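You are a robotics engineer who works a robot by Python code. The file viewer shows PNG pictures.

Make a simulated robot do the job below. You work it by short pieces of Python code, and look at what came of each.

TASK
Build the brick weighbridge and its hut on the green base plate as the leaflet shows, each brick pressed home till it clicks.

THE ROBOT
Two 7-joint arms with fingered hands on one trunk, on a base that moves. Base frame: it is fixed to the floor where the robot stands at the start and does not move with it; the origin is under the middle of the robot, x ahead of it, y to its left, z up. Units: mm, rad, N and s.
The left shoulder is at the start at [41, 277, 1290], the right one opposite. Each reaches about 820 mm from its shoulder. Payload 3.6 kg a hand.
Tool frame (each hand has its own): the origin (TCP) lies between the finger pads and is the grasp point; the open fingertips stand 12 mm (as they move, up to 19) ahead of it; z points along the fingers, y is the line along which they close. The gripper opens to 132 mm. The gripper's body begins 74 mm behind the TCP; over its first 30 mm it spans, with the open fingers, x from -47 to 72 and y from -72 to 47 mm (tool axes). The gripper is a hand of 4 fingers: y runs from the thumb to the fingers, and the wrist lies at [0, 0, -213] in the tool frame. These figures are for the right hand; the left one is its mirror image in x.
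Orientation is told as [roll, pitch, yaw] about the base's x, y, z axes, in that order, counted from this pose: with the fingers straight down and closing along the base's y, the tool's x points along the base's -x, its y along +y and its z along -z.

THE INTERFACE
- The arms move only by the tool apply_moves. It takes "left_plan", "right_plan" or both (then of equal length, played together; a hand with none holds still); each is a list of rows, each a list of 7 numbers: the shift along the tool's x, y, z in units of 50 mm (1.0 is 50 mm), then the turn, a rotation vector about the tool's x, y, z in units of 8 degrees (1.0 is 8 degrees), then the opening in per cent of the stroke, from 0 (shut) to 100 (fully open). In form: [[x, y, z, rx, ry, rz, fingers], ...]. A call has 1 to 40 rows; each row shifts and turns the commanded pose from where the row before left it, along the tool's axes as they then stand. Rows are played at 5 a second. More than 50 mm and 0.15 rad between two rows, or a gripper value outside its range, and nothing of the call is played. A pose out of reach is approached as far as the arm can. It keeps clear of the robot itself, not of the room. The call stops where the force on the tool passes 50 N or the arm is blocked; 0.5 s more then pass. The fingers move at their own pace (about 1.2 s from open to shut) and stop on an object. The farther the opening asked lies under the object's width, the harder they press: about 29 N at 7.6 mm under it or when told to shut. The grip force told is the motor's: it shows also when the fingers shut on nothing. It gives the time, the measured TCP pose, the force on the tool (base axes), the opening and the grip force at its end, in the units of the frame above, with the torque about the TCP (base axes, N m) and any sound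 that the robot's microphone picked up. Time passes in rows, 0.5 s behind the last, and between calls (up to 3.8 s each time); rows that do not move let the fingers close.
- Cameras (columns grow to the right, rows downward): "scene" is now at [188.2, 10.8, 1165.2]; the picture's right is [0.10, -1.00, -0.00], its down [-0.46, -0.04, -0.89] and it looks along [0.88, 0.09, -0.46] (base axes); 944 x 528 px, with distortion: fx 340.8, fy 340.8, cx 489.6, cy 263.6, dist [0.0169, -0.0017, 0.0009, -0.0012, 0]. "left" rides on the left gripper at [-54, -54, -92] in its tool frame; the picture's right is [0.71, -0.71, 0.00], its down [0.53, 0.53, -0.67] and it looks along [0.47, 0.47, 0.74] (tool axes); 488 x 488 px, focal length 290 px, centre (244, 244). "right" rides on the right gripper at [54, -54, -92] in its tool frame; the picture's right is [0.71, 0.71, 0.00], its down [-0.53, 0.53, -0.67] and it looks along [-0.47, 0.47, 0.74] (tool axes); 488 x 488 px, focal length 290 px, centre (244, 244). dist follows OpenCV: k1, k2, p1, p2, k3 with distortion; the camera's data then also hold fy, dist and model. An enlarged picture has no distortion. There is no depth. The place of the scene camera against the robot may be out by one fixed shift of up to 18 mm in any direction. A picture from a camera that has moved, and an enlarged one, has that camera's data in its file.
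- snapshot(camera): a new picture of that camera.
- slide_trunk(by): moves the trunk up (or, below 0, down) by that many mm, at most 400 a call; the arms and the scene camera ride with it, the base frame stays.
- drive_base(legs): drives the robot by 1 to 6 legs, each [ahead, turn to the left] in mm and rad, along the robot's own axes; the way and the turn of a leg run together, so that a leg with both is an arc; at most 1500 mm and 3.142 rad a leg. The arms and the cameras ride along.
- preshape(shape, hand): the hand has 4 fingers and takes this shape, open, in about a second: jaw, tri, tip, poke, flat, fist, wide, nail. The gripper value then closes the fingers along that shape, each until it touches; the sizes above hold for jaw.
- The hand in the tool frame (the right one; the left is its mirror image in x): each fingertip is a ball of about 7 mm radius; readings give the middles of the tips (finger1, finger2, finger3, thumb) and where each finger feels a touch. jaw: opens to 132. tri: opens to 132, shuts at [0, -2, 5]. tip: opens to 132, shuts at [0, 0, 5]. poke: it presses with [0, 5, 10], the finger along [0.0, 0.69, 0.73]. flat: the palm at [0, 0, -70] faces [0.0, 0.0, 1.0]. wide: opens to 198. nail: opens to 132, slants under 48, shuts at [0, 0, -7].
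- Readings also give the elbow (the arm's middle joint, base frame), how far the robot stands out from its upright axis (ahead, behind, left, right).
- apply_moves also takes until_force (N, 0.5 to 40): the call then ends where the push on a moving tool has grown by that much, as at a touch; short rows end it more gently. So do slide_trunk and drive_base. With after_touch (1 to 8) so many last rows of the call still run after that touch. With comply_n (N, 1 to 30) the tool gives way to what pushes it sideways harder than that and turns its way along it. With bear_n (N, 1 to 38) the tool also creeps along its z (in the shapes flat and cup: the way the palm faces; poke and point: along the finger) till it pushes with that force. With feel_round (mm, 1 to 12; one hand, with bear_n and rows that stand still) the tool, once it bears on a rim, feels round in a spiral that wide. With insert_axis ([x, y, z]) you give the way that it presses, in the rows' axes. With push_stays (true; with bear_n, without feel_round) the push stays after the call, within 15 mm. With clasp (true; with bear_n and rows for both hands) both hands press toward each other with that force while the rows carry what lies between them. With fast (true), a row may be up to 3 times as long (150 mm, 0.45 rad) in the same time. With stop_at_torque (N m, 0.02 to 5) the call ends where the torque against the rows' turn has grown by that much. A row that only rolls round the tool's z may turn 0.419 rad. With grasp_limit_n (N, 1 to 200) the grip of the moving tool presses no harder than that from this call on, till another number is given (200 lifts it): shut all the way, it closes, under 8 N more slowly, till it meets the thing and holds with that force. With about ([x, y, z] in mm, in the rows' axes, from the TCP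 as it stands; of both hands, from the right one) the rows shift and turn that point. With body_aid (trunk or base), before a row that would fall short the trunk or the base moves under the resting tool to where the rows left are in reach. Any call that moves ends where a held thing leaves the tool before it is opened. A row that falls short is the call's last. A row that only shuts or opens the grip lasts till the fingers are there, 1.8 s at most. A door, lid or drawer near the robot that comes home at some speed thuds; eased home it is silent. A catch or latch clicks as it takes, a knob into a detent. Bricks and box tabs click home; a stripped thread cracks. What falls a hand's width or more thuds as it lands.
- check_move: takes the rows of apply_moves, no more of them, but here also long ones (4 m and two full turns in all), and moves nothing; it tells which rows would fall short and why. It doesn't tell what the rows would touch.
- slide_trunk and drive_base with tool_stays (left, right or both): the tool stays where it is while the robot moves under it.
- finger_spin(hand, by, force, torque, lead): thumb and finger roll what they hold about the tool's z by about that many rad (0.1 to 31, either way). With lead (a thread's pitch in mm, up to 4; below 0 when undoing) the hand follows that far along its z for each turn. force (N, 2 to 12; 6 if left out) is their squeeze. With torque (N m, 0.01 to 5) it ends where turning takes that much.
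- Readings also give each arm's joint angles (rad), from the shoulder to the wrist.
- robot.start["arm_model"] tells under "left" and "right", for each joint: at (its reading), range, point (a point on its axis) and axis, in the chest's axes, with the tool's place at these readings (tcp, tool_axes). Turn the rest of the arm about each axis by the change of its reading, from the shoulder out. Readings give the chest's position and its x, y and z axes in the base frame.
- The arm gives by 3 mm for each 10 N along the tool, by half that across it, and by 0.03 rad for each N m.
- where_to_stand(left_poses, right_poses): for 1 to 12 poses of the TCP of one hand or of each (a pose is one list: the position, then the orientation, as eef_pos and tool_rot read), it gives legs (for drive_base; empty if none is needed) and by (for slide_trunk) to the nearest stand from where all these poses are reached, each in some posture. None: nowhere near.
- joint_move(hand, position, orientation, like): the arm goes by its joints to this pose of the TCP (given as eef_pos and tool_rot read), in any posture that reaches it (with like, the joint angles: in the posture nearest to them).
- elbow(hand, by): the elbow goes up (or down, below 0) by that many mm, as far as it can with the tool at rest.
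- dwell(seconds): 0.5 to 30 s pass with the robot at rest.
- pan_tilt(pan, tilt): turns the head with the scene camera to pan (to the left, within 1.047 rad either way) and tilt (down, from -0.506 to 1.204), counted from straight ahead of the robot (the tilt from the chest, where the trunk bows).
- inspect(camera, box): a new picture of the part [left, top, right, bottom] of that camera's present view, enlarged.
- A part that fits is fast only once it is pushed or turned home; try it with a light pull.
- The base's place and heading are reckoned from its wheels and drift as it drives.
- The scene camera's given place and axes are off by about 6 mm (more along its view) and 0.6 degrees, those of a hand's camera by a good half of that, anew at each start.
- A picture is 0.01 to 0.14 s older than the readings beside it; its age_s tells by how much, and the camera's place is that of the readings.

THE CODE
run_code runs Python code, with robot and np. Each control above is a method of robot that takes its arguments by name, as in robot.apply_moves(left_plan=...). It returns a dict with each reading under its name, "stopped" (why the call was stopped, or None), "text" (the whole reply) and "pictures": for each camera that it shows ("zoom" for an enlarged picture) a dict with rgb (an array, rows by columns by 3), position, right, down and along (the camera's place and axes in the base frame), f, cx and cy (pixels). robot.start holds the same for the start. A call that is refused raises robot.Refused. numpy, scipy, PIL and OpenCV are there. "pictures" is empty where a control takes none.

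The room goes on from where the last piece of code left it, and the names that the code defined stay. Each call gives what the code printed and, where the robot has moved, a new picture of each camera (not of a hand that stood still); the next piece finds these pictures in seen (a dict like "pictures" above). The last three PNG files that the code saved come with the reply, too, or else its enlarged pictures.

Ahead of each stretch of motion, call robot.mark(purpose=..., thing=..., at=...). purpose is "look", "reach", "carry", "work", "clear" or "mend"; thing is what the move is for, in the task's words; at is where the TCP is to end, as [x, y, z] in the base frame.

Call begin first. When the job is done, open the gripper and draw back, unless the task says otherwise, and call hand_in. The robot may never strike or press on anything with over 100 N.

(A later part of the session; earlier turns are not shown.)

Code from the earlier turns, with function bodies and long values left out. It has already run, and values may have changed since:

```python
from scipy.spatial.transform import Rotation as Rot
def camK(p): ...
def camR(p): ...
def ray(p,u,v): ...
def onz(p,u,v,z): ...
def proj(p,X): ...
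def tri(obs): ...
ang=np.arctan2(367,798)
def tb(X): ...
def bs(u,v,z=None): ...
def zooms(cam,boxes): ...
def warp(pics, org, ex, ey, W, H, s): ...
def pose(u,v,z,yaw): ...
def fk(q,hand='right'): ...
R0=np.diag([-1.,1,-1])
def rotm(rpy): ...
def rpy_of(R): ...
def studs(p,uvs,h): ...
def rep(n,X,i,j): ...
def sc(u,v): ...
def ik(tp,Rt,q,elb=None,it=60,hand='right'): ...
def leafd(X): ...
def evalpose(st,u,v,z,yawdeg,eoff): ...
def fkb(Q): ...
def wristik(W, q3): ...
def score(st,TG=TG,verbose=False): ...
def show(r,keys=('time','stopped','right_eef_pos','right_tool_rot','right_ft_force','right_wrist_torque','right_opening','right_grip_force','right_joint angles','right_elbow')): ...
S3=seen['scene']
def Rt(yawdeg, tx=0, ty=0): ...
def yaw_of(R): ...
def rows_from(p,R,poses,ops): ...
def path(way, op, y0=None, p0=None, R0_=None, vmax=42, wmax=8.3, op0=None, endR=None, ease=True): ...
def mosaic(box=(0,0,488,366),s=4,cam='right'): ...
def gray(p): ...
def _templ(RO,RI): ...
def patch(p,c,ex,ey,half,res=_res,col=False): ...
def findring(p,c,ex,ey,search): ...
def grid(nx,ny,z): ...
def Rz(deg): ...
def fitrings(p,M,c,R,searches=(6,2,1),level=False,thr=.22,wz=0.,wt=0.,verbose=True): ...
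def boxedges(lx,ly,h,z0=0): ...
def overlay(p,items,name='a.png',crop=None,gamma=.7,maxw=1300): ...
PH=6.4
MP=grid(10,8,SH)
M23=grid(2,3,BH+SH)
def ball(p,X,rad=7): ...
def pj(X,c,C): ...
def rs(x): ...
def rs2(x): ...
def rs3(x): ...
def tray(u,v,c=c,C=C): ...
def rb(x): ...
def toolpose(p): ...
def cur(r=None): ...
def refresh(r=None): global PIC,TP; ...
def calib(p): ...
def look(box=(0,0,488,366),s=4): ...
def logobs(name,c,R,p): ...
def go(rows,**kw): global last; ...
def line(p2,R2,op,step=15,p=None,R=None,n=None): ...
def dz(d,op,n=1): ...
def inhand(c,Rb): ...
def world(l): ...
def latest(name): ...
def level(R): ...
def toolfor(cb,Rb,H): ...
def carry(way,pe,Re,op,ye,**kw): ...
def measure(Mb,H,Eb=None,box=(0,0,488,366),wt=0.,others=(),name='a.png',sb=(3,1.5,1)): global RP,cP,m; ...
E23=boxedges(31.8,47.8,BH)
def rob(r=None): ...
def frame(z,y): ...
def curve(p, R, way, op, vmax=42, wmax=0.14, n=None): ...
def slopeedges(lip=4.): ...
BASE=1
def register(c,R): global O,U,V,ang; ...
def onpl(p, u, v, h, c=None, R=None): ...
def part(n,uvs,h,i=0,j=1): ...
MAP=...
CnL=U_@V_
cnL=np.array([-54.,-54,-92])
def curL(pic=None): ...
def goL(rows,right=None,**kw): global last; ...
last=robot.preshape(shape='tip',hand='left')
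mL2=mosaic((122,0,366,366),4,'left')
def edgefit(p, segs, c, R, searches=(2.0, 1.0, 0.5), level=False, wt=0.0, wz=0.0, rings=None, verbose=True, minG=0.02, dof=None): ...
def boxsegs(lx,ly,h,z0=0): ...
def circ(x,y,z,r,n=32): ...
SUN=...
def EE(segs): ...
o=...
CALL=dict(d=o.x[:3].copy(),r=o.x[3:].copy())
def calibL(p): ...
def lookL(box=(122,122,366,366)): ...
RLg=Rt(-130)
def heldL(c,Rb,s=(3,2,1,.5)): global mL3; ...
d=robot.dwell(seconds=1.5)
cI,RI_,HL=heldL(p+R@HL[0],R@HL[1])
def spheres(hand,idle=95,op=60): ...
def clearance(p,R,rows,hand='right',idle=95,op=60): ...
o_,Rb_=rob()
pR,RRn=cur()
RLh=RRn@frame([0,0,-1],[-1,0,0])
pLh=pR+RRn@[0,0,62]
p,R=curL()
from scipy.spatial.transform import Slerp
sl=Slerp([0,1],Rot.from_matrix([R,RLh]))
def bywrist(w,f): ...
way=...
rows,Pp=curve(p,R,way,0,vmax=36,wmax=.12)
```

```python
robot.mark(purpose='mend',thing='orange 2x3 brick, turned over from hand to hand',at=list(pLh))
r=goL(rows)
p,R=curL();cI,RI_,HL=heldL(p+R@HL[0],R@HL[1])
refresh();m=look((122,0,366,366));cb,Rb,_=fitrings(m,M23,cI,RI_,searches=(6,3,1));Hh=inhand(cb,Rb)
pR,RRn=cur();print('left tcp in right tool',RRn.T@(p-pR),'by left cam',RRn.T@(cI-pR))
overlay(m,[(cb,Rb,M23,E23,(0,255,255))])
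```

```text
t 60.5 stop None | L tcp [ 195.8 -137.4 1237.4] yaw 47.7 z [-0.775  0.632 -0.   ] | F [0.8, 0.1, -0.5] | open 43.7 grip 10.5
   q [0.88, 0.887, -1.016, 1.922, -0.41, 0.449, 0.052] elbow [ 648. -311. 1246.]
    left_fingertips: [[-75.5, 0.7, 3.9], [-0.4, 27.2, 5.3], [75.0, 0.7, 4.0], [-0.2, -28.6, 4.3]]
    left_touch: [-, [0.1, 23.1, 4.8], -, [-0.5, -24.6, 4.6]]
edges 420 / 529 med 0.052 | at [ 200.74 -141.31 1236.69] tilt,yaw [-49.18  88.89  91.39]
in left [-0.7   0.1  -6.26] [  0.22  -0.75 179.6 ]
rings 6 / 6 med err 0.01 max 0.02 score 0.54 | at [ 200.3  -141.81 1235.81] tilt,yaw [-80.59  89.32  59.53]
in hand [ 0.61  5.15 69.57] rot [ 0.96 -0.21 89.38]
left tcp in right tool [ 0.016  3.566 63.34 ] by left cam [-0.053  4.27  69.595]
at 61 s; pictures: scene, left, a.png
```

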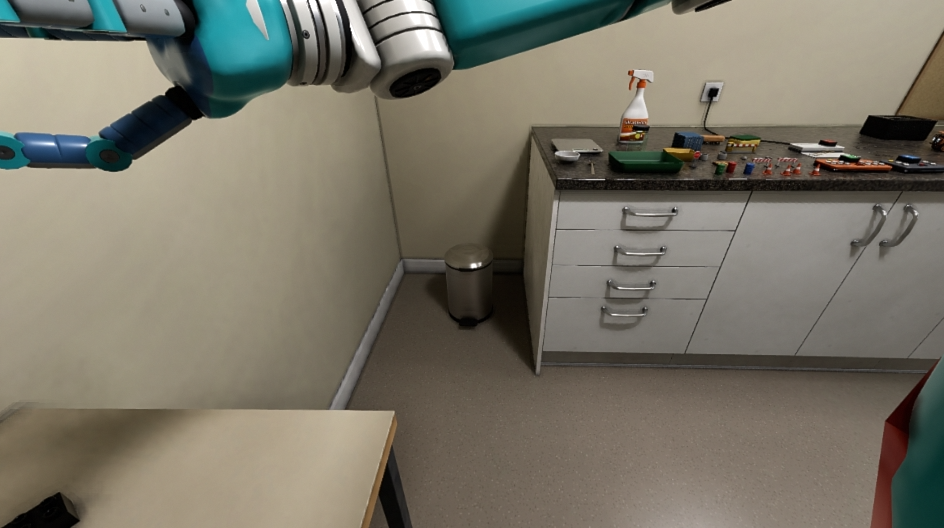

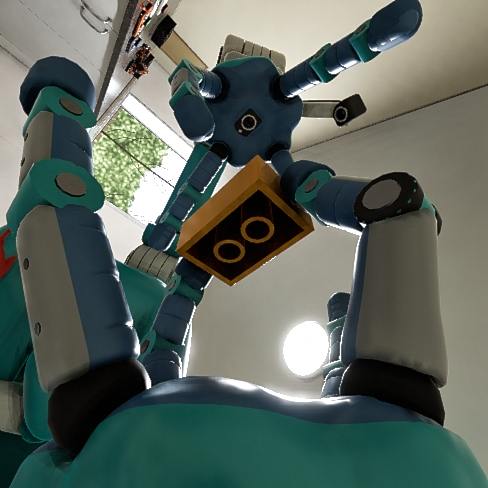

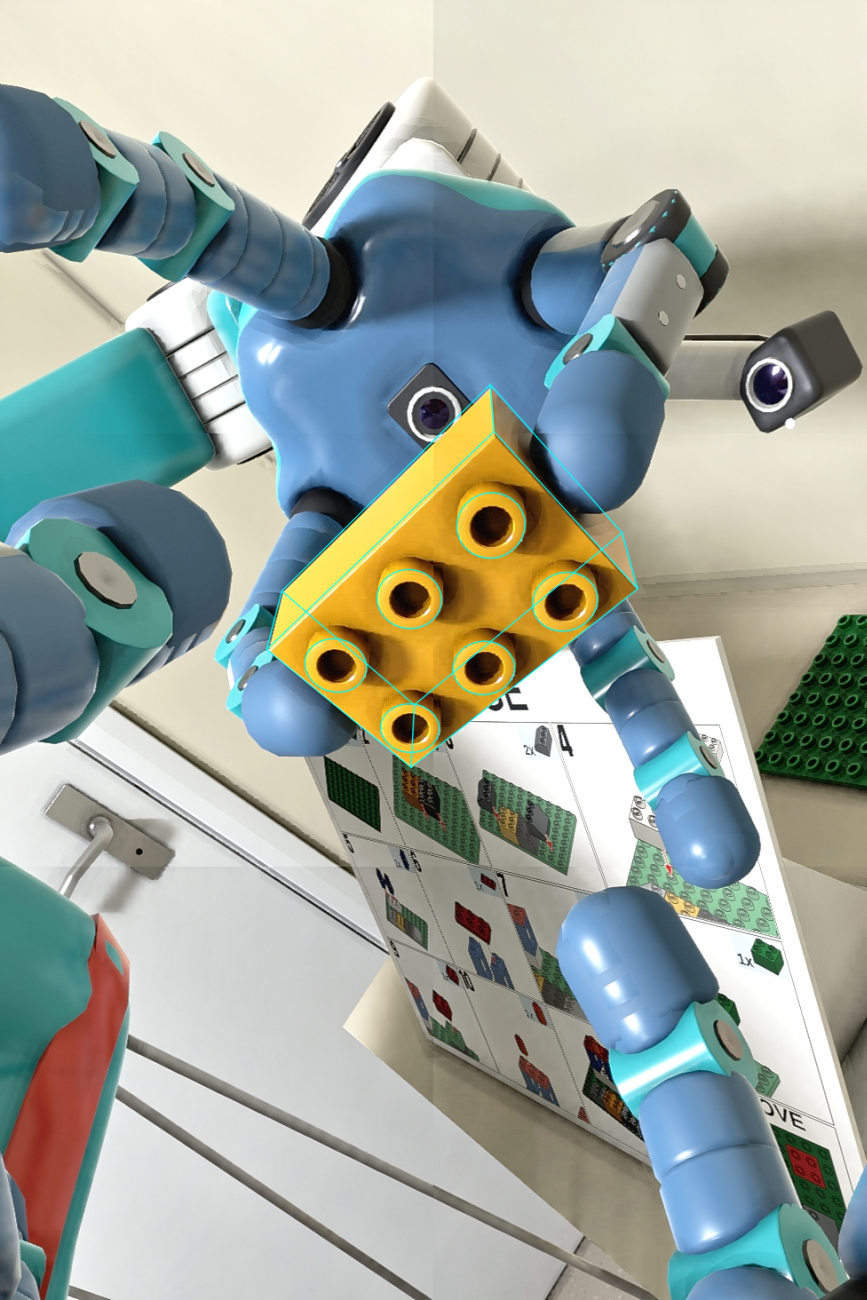

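```python
Rg=Rb@(R0.T@Rot.from_euler('z',90,degrees=True).as_matrix()).T
print(np.degrees(Rot.from_matrix(RRn.T@Rg).as_rotvec()))
pg=cb-Rg@[0.3,0.3,17]
rows=line(pg,Rg,38,step=11)
r=go(rows)
m=look((122,122,366,366));cb,Rb,_=fitrings(m,M23,cb,Rb,searches=(4,2,1));Hh=inhand(cb,Rb)
overlay(m,[(cb,Rb,M23,E23,(0,255,255))])
```

```text
[-0.213  0.957  0.616]
t 62.0 stop None | tcp [ 188.7 -131.4 1236.5] read [ 187.7 -132.  1234.8] yaw 50.2 tilt [89.8 -0.5] | F [-0.5, -1.4, -0.2] T [-0.01, 0.03, 0.01] | open 49.8 grip 0.1
   q [1.1, 0.925, -1.307, 1.925, 0.202, 0.375, -2.056] elbow [ -95.  261. 1296.] chest z 1347.9
    right_fingertips: [[91.6, 0.5, -5.8], [0.5, 31.3, 4.8], [-96.5, -0.1, -9.0], [0.0, -31.6, 5.1]]
rings 6 / 6 med err 0.02 max 0.04 score 0.47 | at [ 201.62 -142.06 1235.75] tilt,yaw [-81.24  89.16  59.77]
in hand [-0.09  0.68 16.76] rot [-0.79  0.06 89.81]
at 62 s; pictures: scene, right, a.png
```

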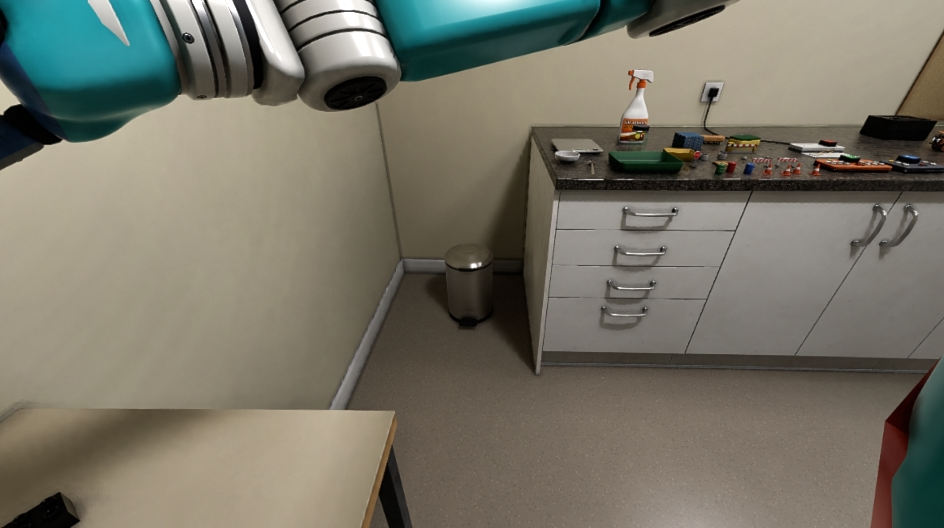

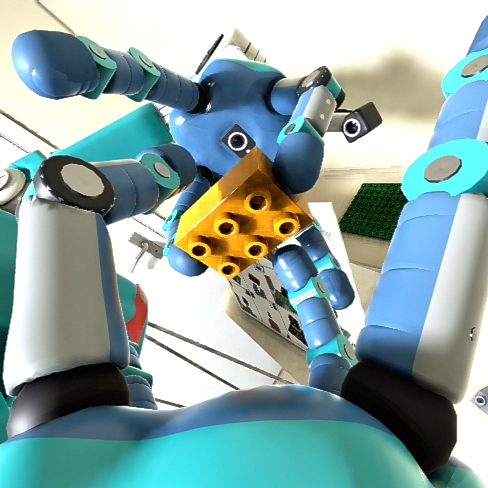

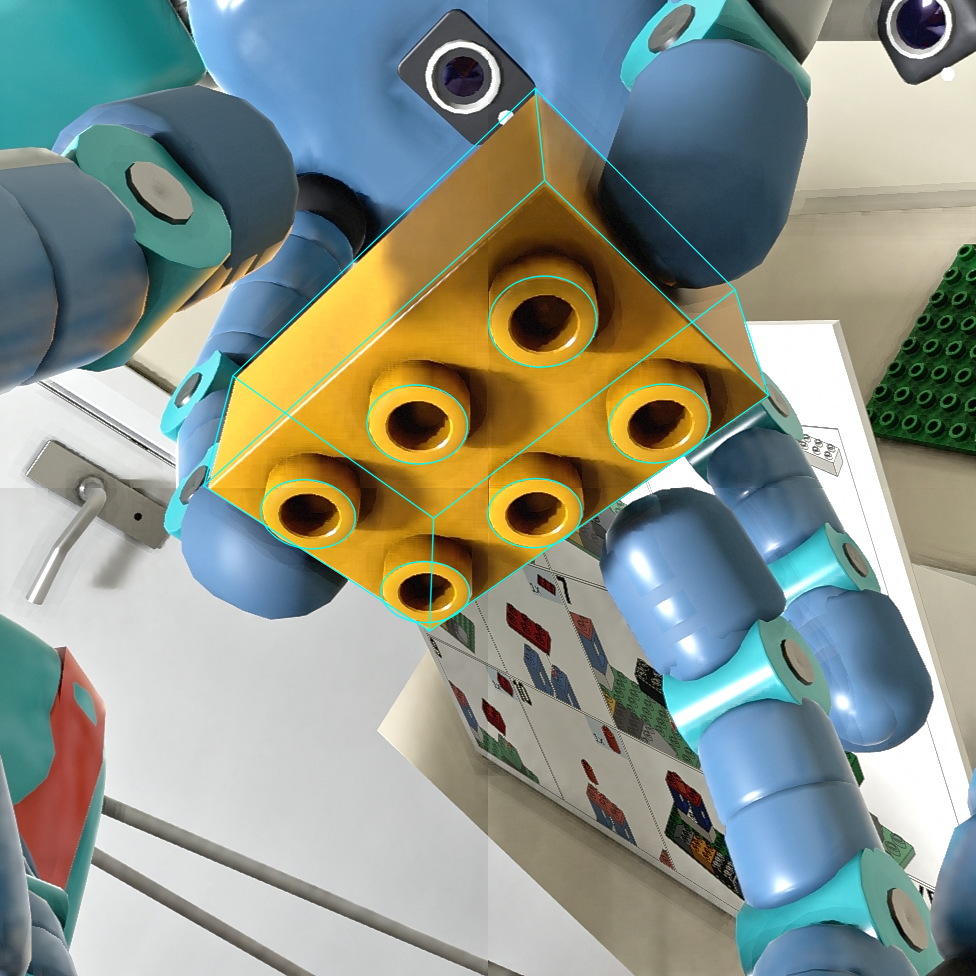

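```python
GO=17
r=go([[0,0,0,0,0,0,GO]]*4,grasp_limit_n=12)
print(r['left_opening'],r['left_grip_force'],r['left_ft_force'])
m=look((122,122,366,366));cb,Rb,_=fitrings(m,M23,cb,Rb,searches=(3,2,1));Hh=inhand(cb,Rb)
overlay(m,[(cb,Rb,M23,E23,(0,255,255))],crop='auto')
```

```text
t 63.5 stop None | tcp [ 188.7 -131.5 1236.9] read [ 187.6 -132.1 1235.2] yaw 50.2 tilt [89.8 -0.5] | F [0.6, -1.5, 0.1] T [0.05, -0.04, -0.02] | open 29.6 grip 12.7
   q [1.101, 0.925, -1.307, 1.925, 0.202, 0.375, -2.054] elbow [ -97.  264. 1298.] chest z 1347.9
    right_mean force: [0.52, -0.11, 0.01]
    right_fingertips: [[80.0, -0.4, 2.7], [0.0, 19.9, 4.3], [-85.6, 0.2, -0.3], [0.1, -18.3, 4.8]]
    right_touch: [-, [0.9, 16.3, 3.4], -, [0.4, -14.9, 5.4]]
43.7 10.0 [-0.2, 0.8, 0.2]
rings 6 / 6 med err 0.051 max 0.15 score 0.48 | at [ 201.61 -141.28 1235.83] tilt,yaw [-48.33  88.61  93.31]
in hand [-0.74  1.02 16.14] rot [-1.41 -0.75 89.63]
at 64 s; pictures: scene, right, a.png
```

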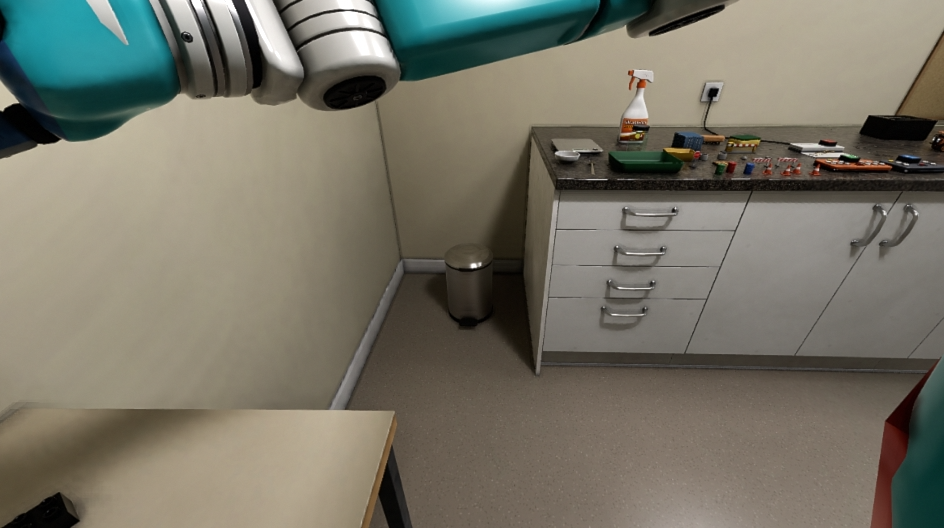

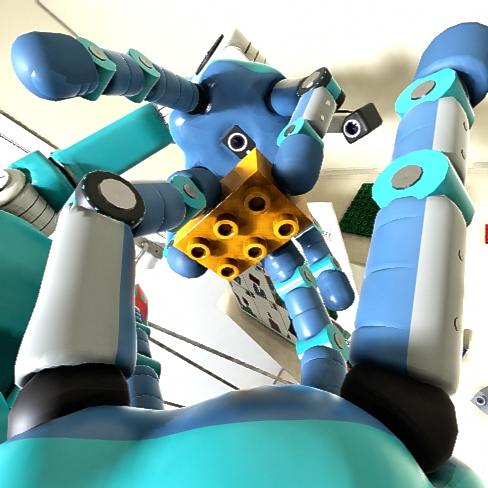

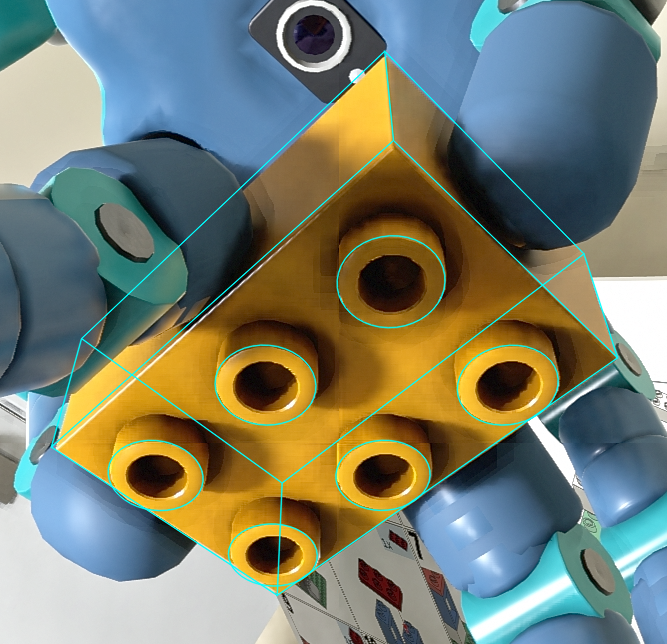

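```python
p,R=curL()
robot.mark(purpose='clear',thing='orange 2x3 brick (left hand lets go)',at=list(p+R@[0,0,-100]))
r=goL([[0,0,0,0,0,0,50]]*2+dz(-10,50)+dz(-90,50,3))
refresh();m=look((122,122,366,366));p,R=cur();cb,Rb,_=fitrings(m,M23,p+R@Hh[0],R@Hh[1],searches=(3,2,1));Hh=inhand(cb,Rb)
print(r['right_opening'],r['right_grip_force'],r['right_fingertips'],r.get('right_touch'))
overlay(m,[(cb,Rb,M23,E23,(0,255,255))],crop='auto')
def drive(legs):
    global last,BASE
    last=robot.drive_base(legs=legs);refresh(last);BASE+=1
    print('t',last['time'],'stop',last['stopped'],'robot at',np.round(tb(last['robot x, y, heading'][:2])),round(np.degrees(last['robot x, y, heading'][2]-ang),1),'tcp',np.round(tb(cur()[0])),'open',last['right_opening'],last['right_grip_force'],'elbow',np.round(tb(last['right_elbow'])))
if r['right_grip_force']>8 and r['right_opening']>25:
    robot.mark(purpose='carry',thing='orange 2x3 brick',at=list(bs(511,-343,864)))
    drive([[-68,1.13]])
```

```text
t 66.0 stop None | L tcp [ 273.4 -200.9 1238.9] yaw 37.7 z [-0.775  0.632 -0.002] | F [0.8, 0.1, 0.0] | open 66.3 grip 0.1
   q [0.702, 1.096, -0.843, 1.923, -0.312, 0.7, -0.023] elbow [ 726. -302. 1256.]
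    left_fingertips: [[-96.0, 0.0, -9.2], [1.1, 39.9, 4.5], [96.7, 0.1, -10.1], [0.5, -39.2, 4.5]]
    right_touch: [-, [0.0, 15.5, 4.3], -, [0.5, -14.8, 4.8]]
rings 6 / 6 med err 0.071 max 0.15 score 0.46 | at [ 201.17 -140.94 1236.23] tilt,yaw [-51.69  88.62  89.92]
in hand [-0.59  0.71 15.82] rot [-1.39 -0.69 89.58]
29.5 12.2 [[80.0, -0.4, 2.7], [0.0, 19.9, 4.3], [-85.6, 0.2, -0.3], [0.1, -18.3, 4.8]] [None, [0.0, 15.5, 4.3], None, [0.5, -14.8, 4.8]]
t 69.9 stop None robot at [406. 234.] -65.8 tcp [ 577. -135. 1237.] open 29.5 12.4 elbow [  95. -218. 1296.]
at 70 s; pictures: scene, right, left, a.png
```

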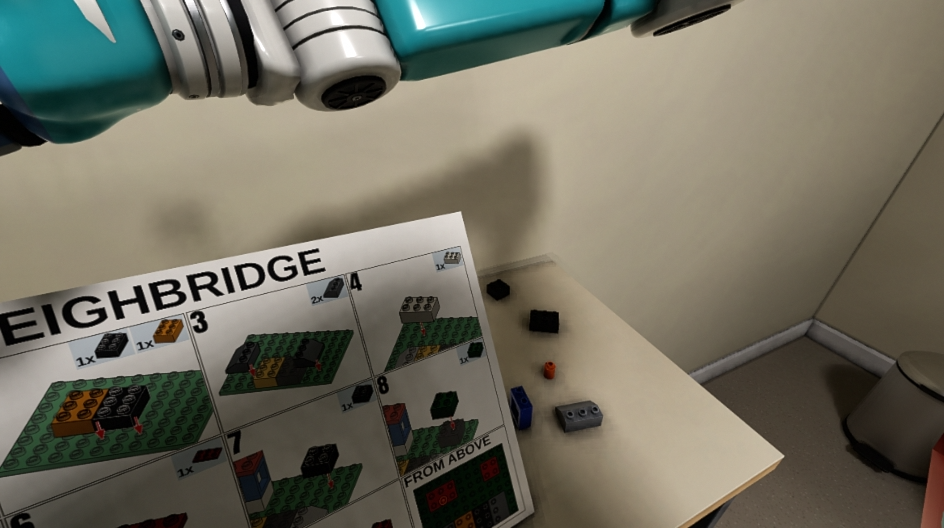

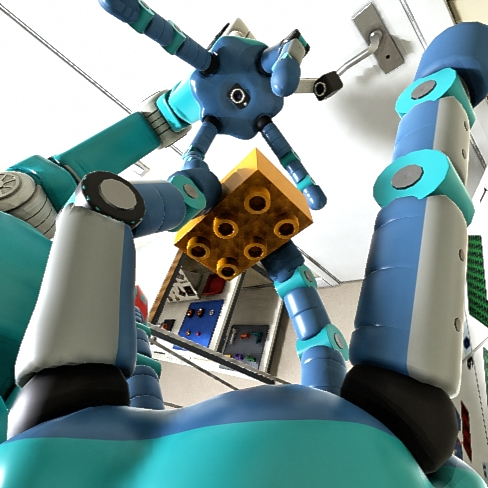

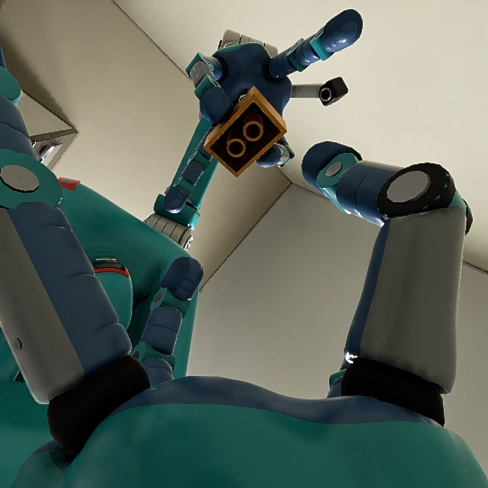

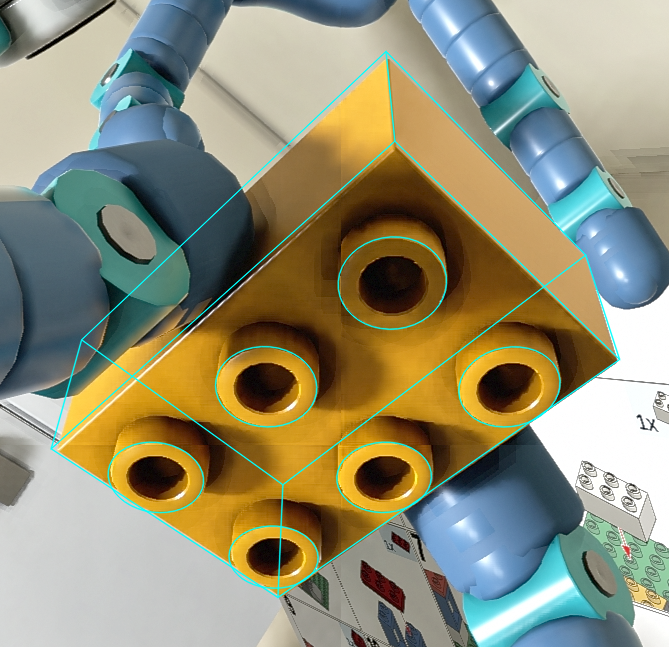

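```python
S4=seen['scene']
for n,uv,h in [('round',(549,366),22),('black23',(544,316),21),('black22',(498,285),21),('win1',(521,396),40)]: print(n,np.round(tb(onz(S4,*uv,840+h))),MAP[n])
print('corner',tb(onz(S4,784,456,840)),tb(onz(S4,553,256,840)))
drive([[-25,1.15],[-135,0]])
```

```text
round [ 177. -204.  862.] (198, -216.9)
black23 [ 126. -298.  861.] (148, -311, 57)
black22 [ 156. -411.  861.] (180, -427, 15)
win1 [ 244. -165.  880.] (266.5, -175.2, 86.2)
corner [ -7.57    2.152 840.   ] [ -21.369 -488.769  840.   ]
t 74.8 stop None robot at [251. 203.] -1.3 tcp [ 659.  202. 1236.] open 29.1 12.4 elbow [ 521. -266. 1294.]
at 75 s; pictures: scene, right, left
```

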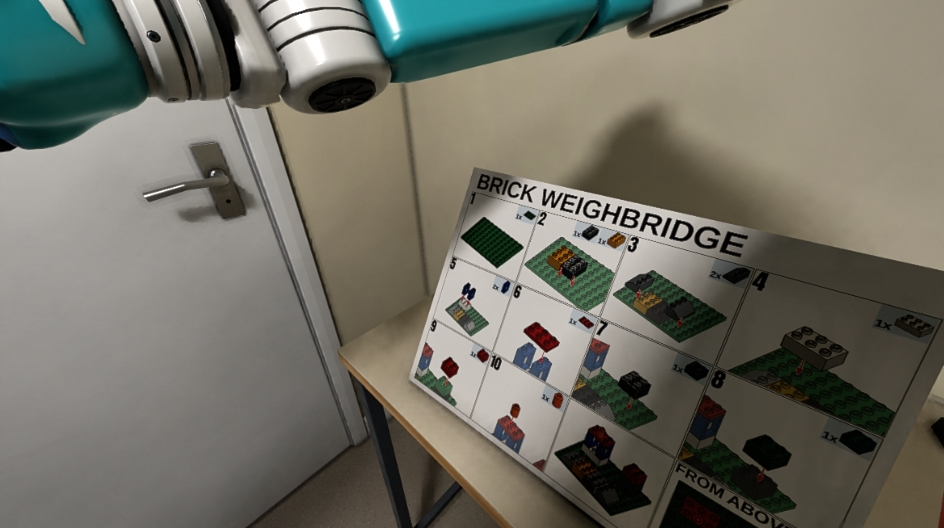

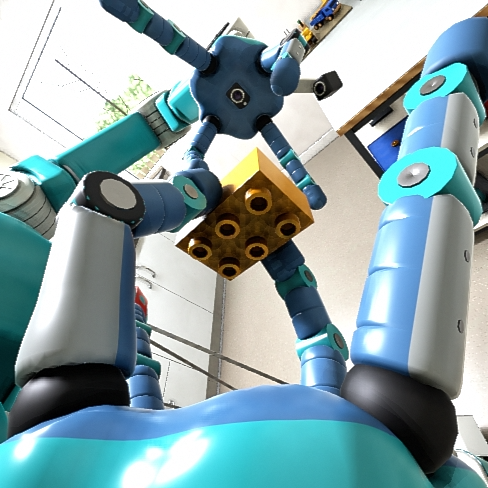

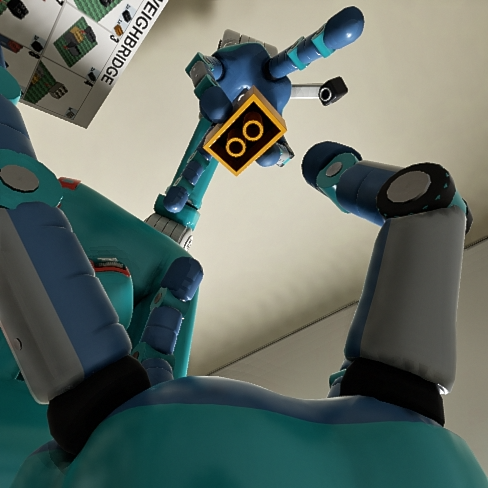

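```python
S5=seen['scene']
def oldtb(X): a=np.arctan2(367,798);d=np.array(X[:2])-[354,145];return np.array([d@[np.cos(a),np.sin(a)],d@[-np.sin(a),np.cos(a)]])
ref=[oldtb(onz(S3,406,372,838)),oldtb(onz(S3,492,405,838)),oldtb(onz(S3,568,178,1108)),oldtb(onz(S3,944,253,1108)),oldtb(onz(S3,560,527,838))]
now=[tb(onz(S5,338,351,838))[:2],tb(onz(S5,409,381,838))[:2],tb(onz(S5,474,167,1108))[:2],tb(onz(S5,944,271,1108))[:2],tb(onz(S5,530,527,838))[:2]]
for a,b in zip(ref,now): print(np.round(a),np.round(b))
def dirn(a,b): d=b-a;return np.degrees(np.arctan2(d[1],d[0]))
print('top edge',dirn(ref[3],ref[2]),dirn(now[3],now[2]),'table edge',dirn(ref[4],ref[0]),dirn(now[4],now[0]))
print(last['stands out'])
```

```text
[846.  -4.] [824. -24.]
[715. -46.] [694. -58.]
[ 725. -197.] [ 698. -208.]
[ 421. -221.] [ 290. -228.]
[575.  12.] [464. -24.]
top edge 4.55847950345746 2.7040260415051067 table edge -3.3957013421450886 -0.01545524986628123
[501.0, 261.0, 604.0, 526.0]
at 75 s; pictures: none, as the robot has not moved
```

```python
register(bs(463,-388,846.7),Rz(-2.55))
cP,RP=bs(495,-383,846.7),Rz(0)
p,R=cur();print(tb(p))
Re=Rt(90);sl=Slerp([0,1],Rot.from_matrix([R,Re]))
way=[(bs(640,60,1245),sl(.15).as_matrix()),(bs(590,-150,1235),sl(.55).as_matrix()),(bs(545,-320,1195),sl(.92).as_matrix()),(bs(520,-352,1080),Re),(bs(512,-348,975),Re)]
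rows,Pp=curve(p,R,way,GO,vmax=38,wmax=.12)
print(len(rows));c_=clearance(p,R,rows,'right',80,32);print(robot.check_move(right_plan=rows)['text'][:200])
```

```text
map moved by [-32.  -5.] -2.55 robot at [257. 197.] 1.3
[ 664.175  215.439 1235.623]
25
clear of leaflet 55 (row 20 ) of wall 42 (row 21 )
every row is in reach
right fingertips at the last pose, as now bent (base frame): [[999.0, -35.0, 972.0], [946.0, 32.0, 968.0], [930.0, 117.0, 974.0], [982.0, 48.0, 970.0]]
at 75 s; pictures: scene
```

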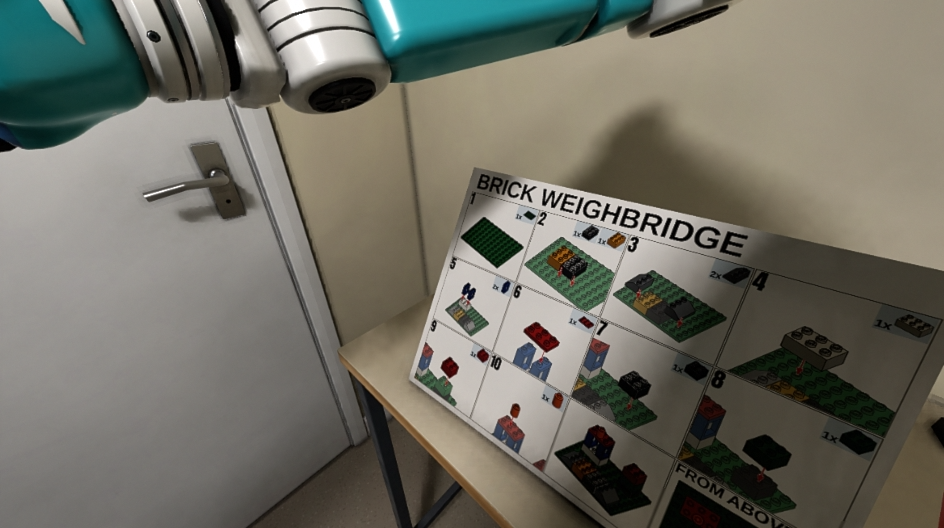

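```python
robot.mark(purpose='carry',thing='orange 2x3 brick',at=list(bs(511,-343,863)))
r=go(rows)
m=look();p,R=cur();cb,Rb,_=fitrings(m,M23,p+R@Hh[0],R@Hh[1],searches=(3,2,1));Hh=inhand(cb,Rb)
overlay(m,[(cb,Rb,M23,E23,(0,255,255)),(cP,RP,MP,boxedges(160,128,PH,-PH),(255,0,255))])
```

```text
t 80.3 stop None | tcp [ 510.9 -350.2  973.9] read [ 509.3 -350.6  973.4] yaw 89.9 tilt [ 0.1 -0.1] | F [-0.2, 0.3, 0.2] T [-0.01, -0.06, 0.0] | open 29.3 grip 12.0
   q [0.784, 1.822, -1.642, 1.967, -1.641, 0.672, 0.365] elbow [ 334. -389. 1414.] chest z 1346.8
    right_fingertips: [[83.1, -0.5, 1.7], [0.4, 19.9, 4.5], [-83.9, 0.2, 0.0], [0.0, -18.7, 5.2]]
    right_touch: [-, [-0.3, 16.6, 4.4], -, [0.8, -15.3, 4.7]]
rings 6 / 6 med err 0.005 max 0.01 score 0.58 | at [ 510.14 -350.2   957.88] tilt,yaw [ -1.29  -0.57 179.79]
in hand [ 0.02  0.75 16.05] rot [-1.17 -0.66 89.93]
at 80 s; pictures: scene, right, left, a.png
```

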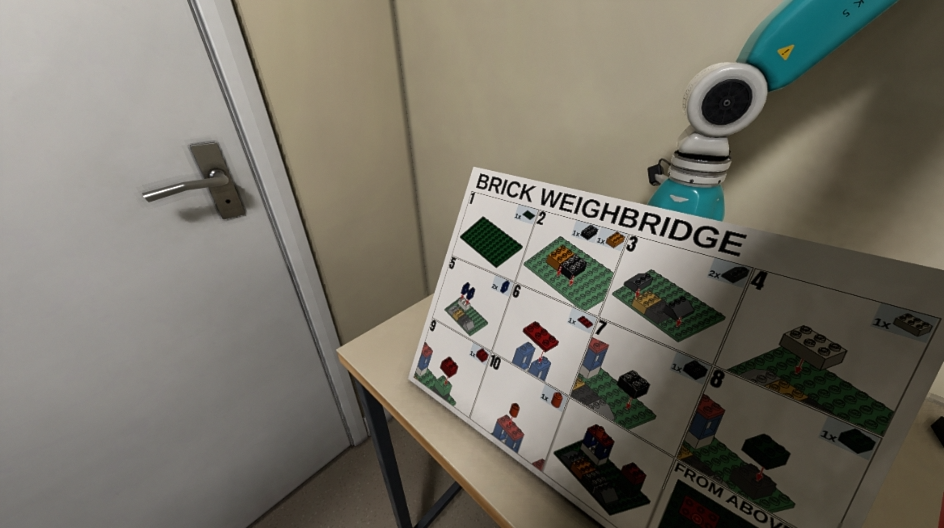

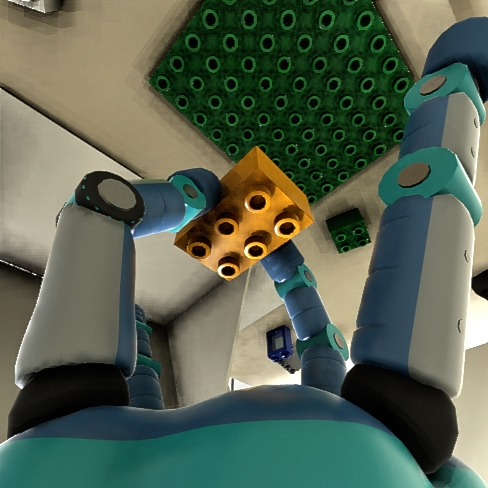

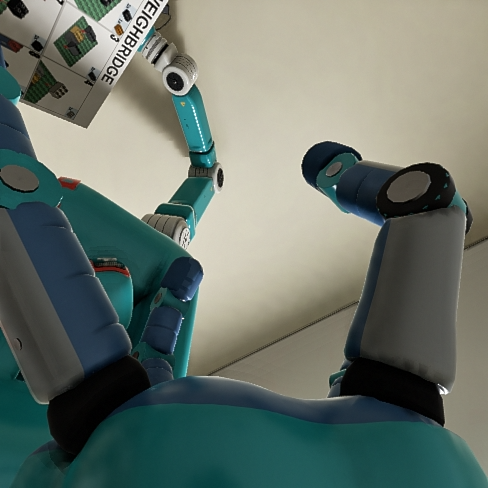

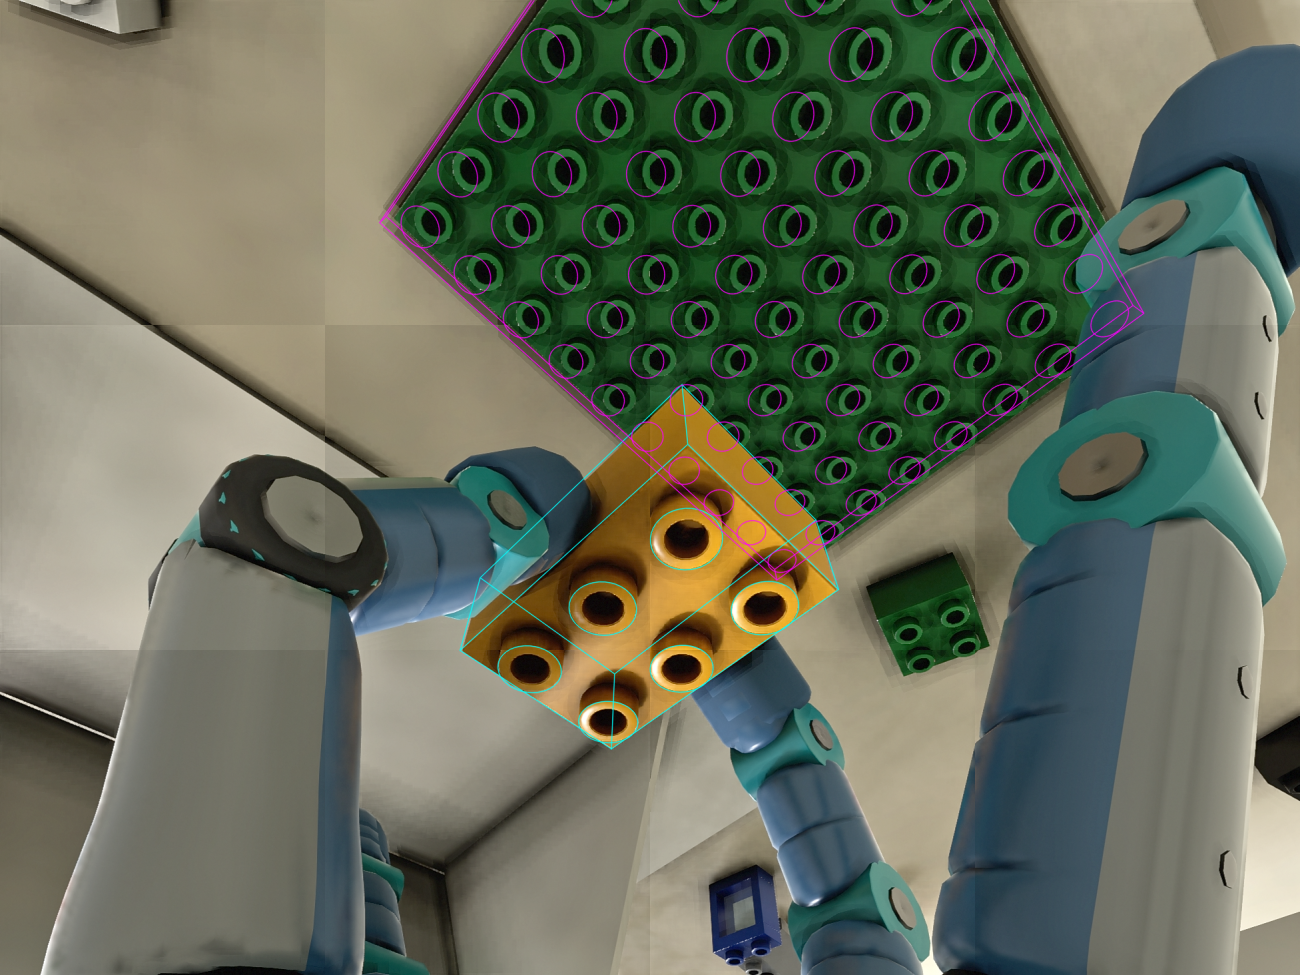

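```python
cP,RP,ok=fitrings(m,MP,cP,RP,searches=(6,3,1.5,1),thr=.35);register(cP,RP);logobs('plate',cP,RP,m)
Rtar=RP@Rot.from_euler('z',180,degrees=True).as_matrix()
pe,Re=toolfor(cP+RP@[16,40,7.5],Rtar,Hh)
p,R=cur();rows,Pp=curve(p,R,[(pe+[0,0,25],Re),(pe,Re)],GO,vmax=25)
r=go(rows)
cb,Rb,Hh=measure(M23,Hh,E23)
```

```text
rings 63 / 80 med err 0.026 max 0.08 score 0.68 | at [ 492.67 -385.83  847.34] tilt,yaw [-0.14 -0.41 -0.49]
map moved by [-2.3 -2.8] -0.49 robot at [254. 198.] 1.8
t 82.0 stop None | tcp [ 511.3 -341.4  873. ] read [ 511.1 -340.7  871.1] yaw 90.2 tilt [1.2 1.3] | F [0.6, 0.4, 0.6] T [0.04, 0.02, 0.0] | open 29.3 grip 11.7
   q [0.702, 1.55, -1.758, 1.766, -1.894, 0.489, 0.604] elbow [ 383. -380. 1344.] chest z 1346.8
    right_fingertips: [[83.1, -0.5, 1.7], [0.4, 19.9, 4.5], [-83.9, 0.2, 0.0], [0.0, -18.7, 5.2]]
    right_touch: [-, [0.4, 15.8, 4.1], -, [0.6, -15.0, 4.7]]
rings 32 / 80 med err 0.042 max 0.21 score 0.65 | at [ 494.11 -382.83  848.72] tilt,yaw [-0.18 -0.35 -0.09]
rings 6 / 6 med err 0.018 max 0.04 score 0.59 | at [ 510.83 -341.83  856.93] tilt,yaw [   0.01    0.23 -179.92]
in hand [ 0.11  0.77 16.03] rot [-1.25 -0.93 89.87]
on plate [16.71 41.    8.23] rot [  -0.18   -0.12 -179.83]
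at 82 s; pictures: scene, right, a.png
```

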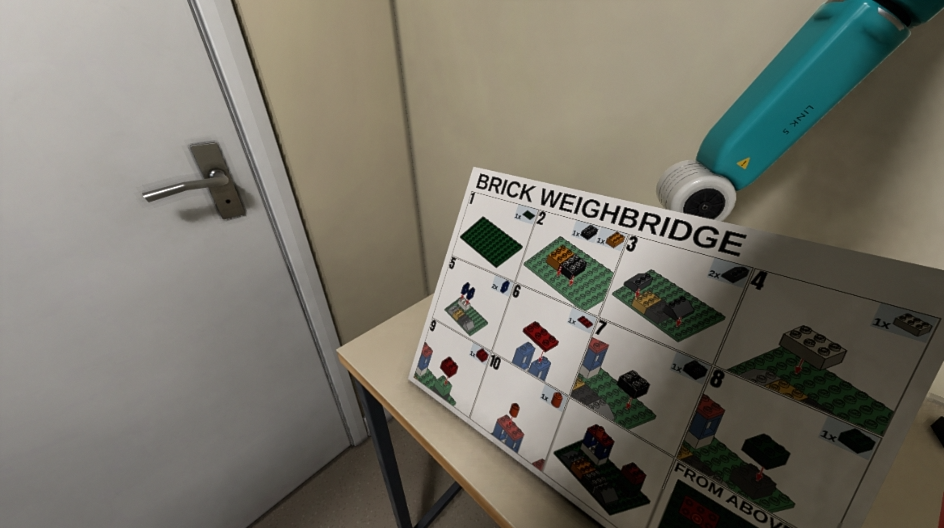

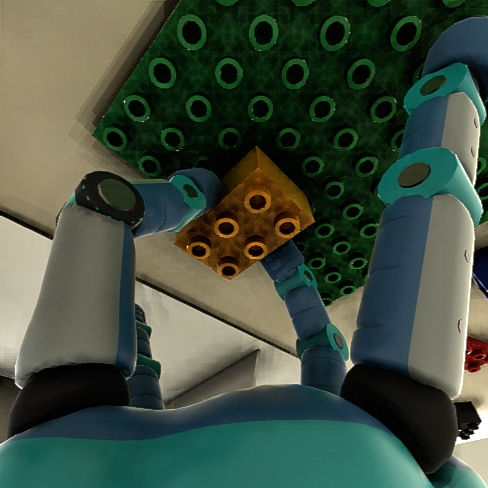

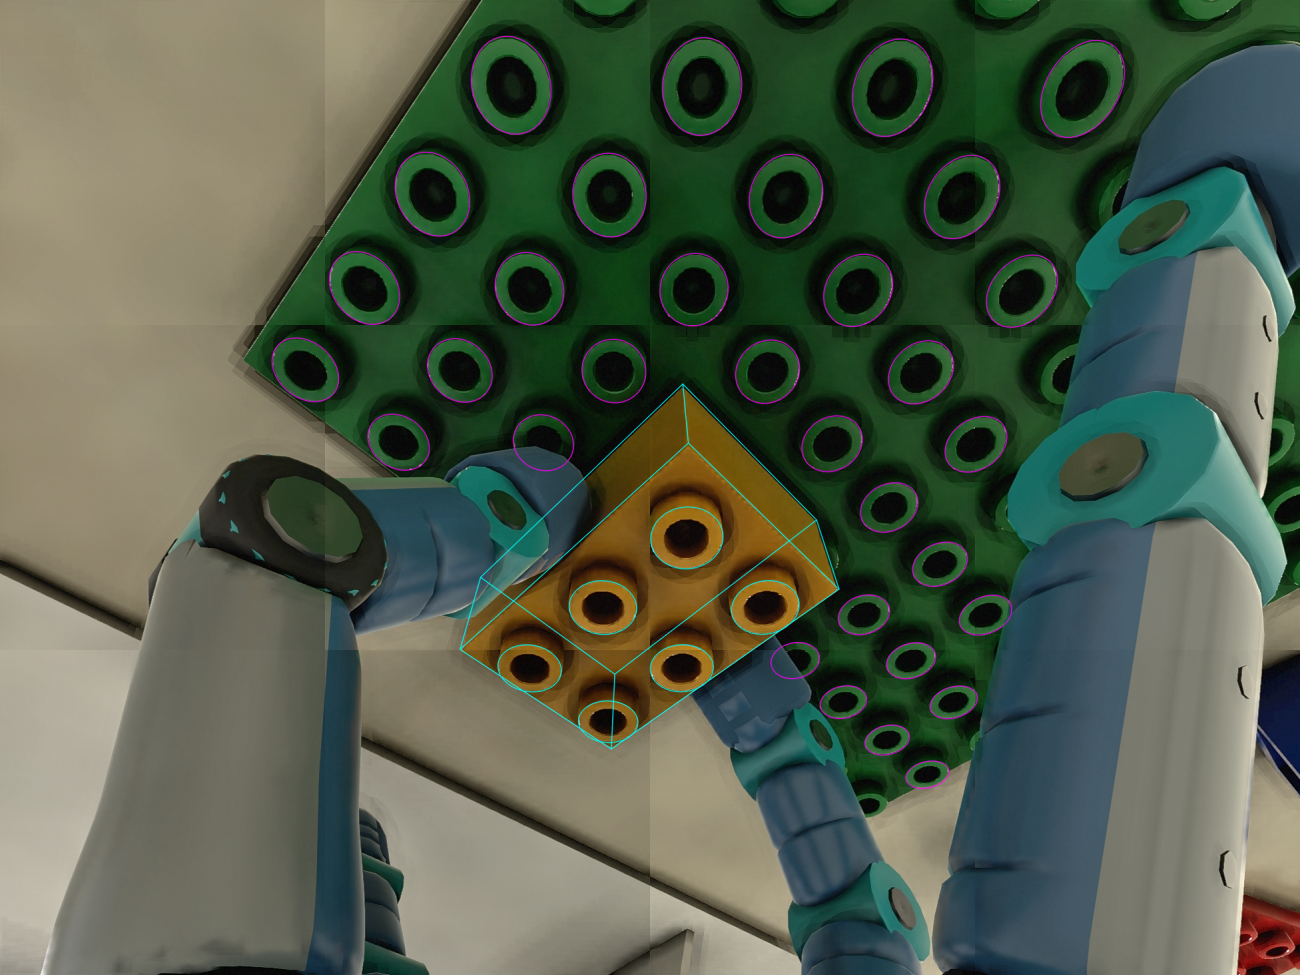

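```python
def onplate(xy,z,yaw): return cP+RP@[xy[0],xy[1],z],RP@Rot.from_euler('z',yaw,degrees=True).as_matrix()
def rowsto(H,xy,zs,yaw,op):
    p,R=cur();return rows_from(p,R,[toolfor(*onplate(xy,z,yaw),H) for z in zs],[op]*len(zs))
robot.mark(purpose='work',thing='orange 2x3 brick, pressed home',at=list(toolfor(*onplate((16,40),0,180),Hh)[0]))
r=go(rowsto(Hh,(16,40),[7,6,5,4,3,2,1,0],180,GO),until_force=4)
cb,Rb,Hh=measure(M23,Hh,E23)
```

```text
t 84.2 stop stopped in row 8 (right hand): the force on the tool changed by as much as was asked; the commanded pose now lies on the row's line, as far along as the tool got | tcp [ 511.1 -341.5  866.1] read [ 510.1 -342.4  866.3] yaw 90.1 tilt [1.2 1.5] | F [0.0, 0.5, 2.0] T [-0.03, 0.05, -0.01] | open 29.7 grip 11.7
   q [0.689, 1.536, -1.754, 1.751, -1.915, 0.483, 0.625] elbow [ 379. -380. 1339.] chest z 1346.8
    right_fingertips: [[83.1, -0.5, 1.7], [0.4, 19.9, 4.5], [-83.9, 0.2, 0.0], [0.0, -18.7, 5.2]]
    right_touch: [-, [-0.3, 16.1, 4.7], -, [-0.4, -14.3, 3.1]]
    stopped in row 8 (right hand): the force on the tool changed by as much as was asked; the commanded pose now lies on the row's line, as far along as the tool got
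rings 30 / 80 med err 0.053 max 0.27 score 0.64 | at [ 494.67 -382.1   847.1 ] tilt,yaw [-0.05 -0.3   0.06]
rings 6 / 6 med err 0.016 max 0.05 score 0.58 | at [ 510.61 -342.03  850.36] tilt,yaw [  0.13  -0.12 179.96]
in hand [ 0.14  0.87 15.71] rot [-1.35 -1.37 89.87]
on plate [16.01 40.05  3.21] rot [  0.09  -0.43 179.9 ]
at 84 s; pictures: scene, right, a.png
```

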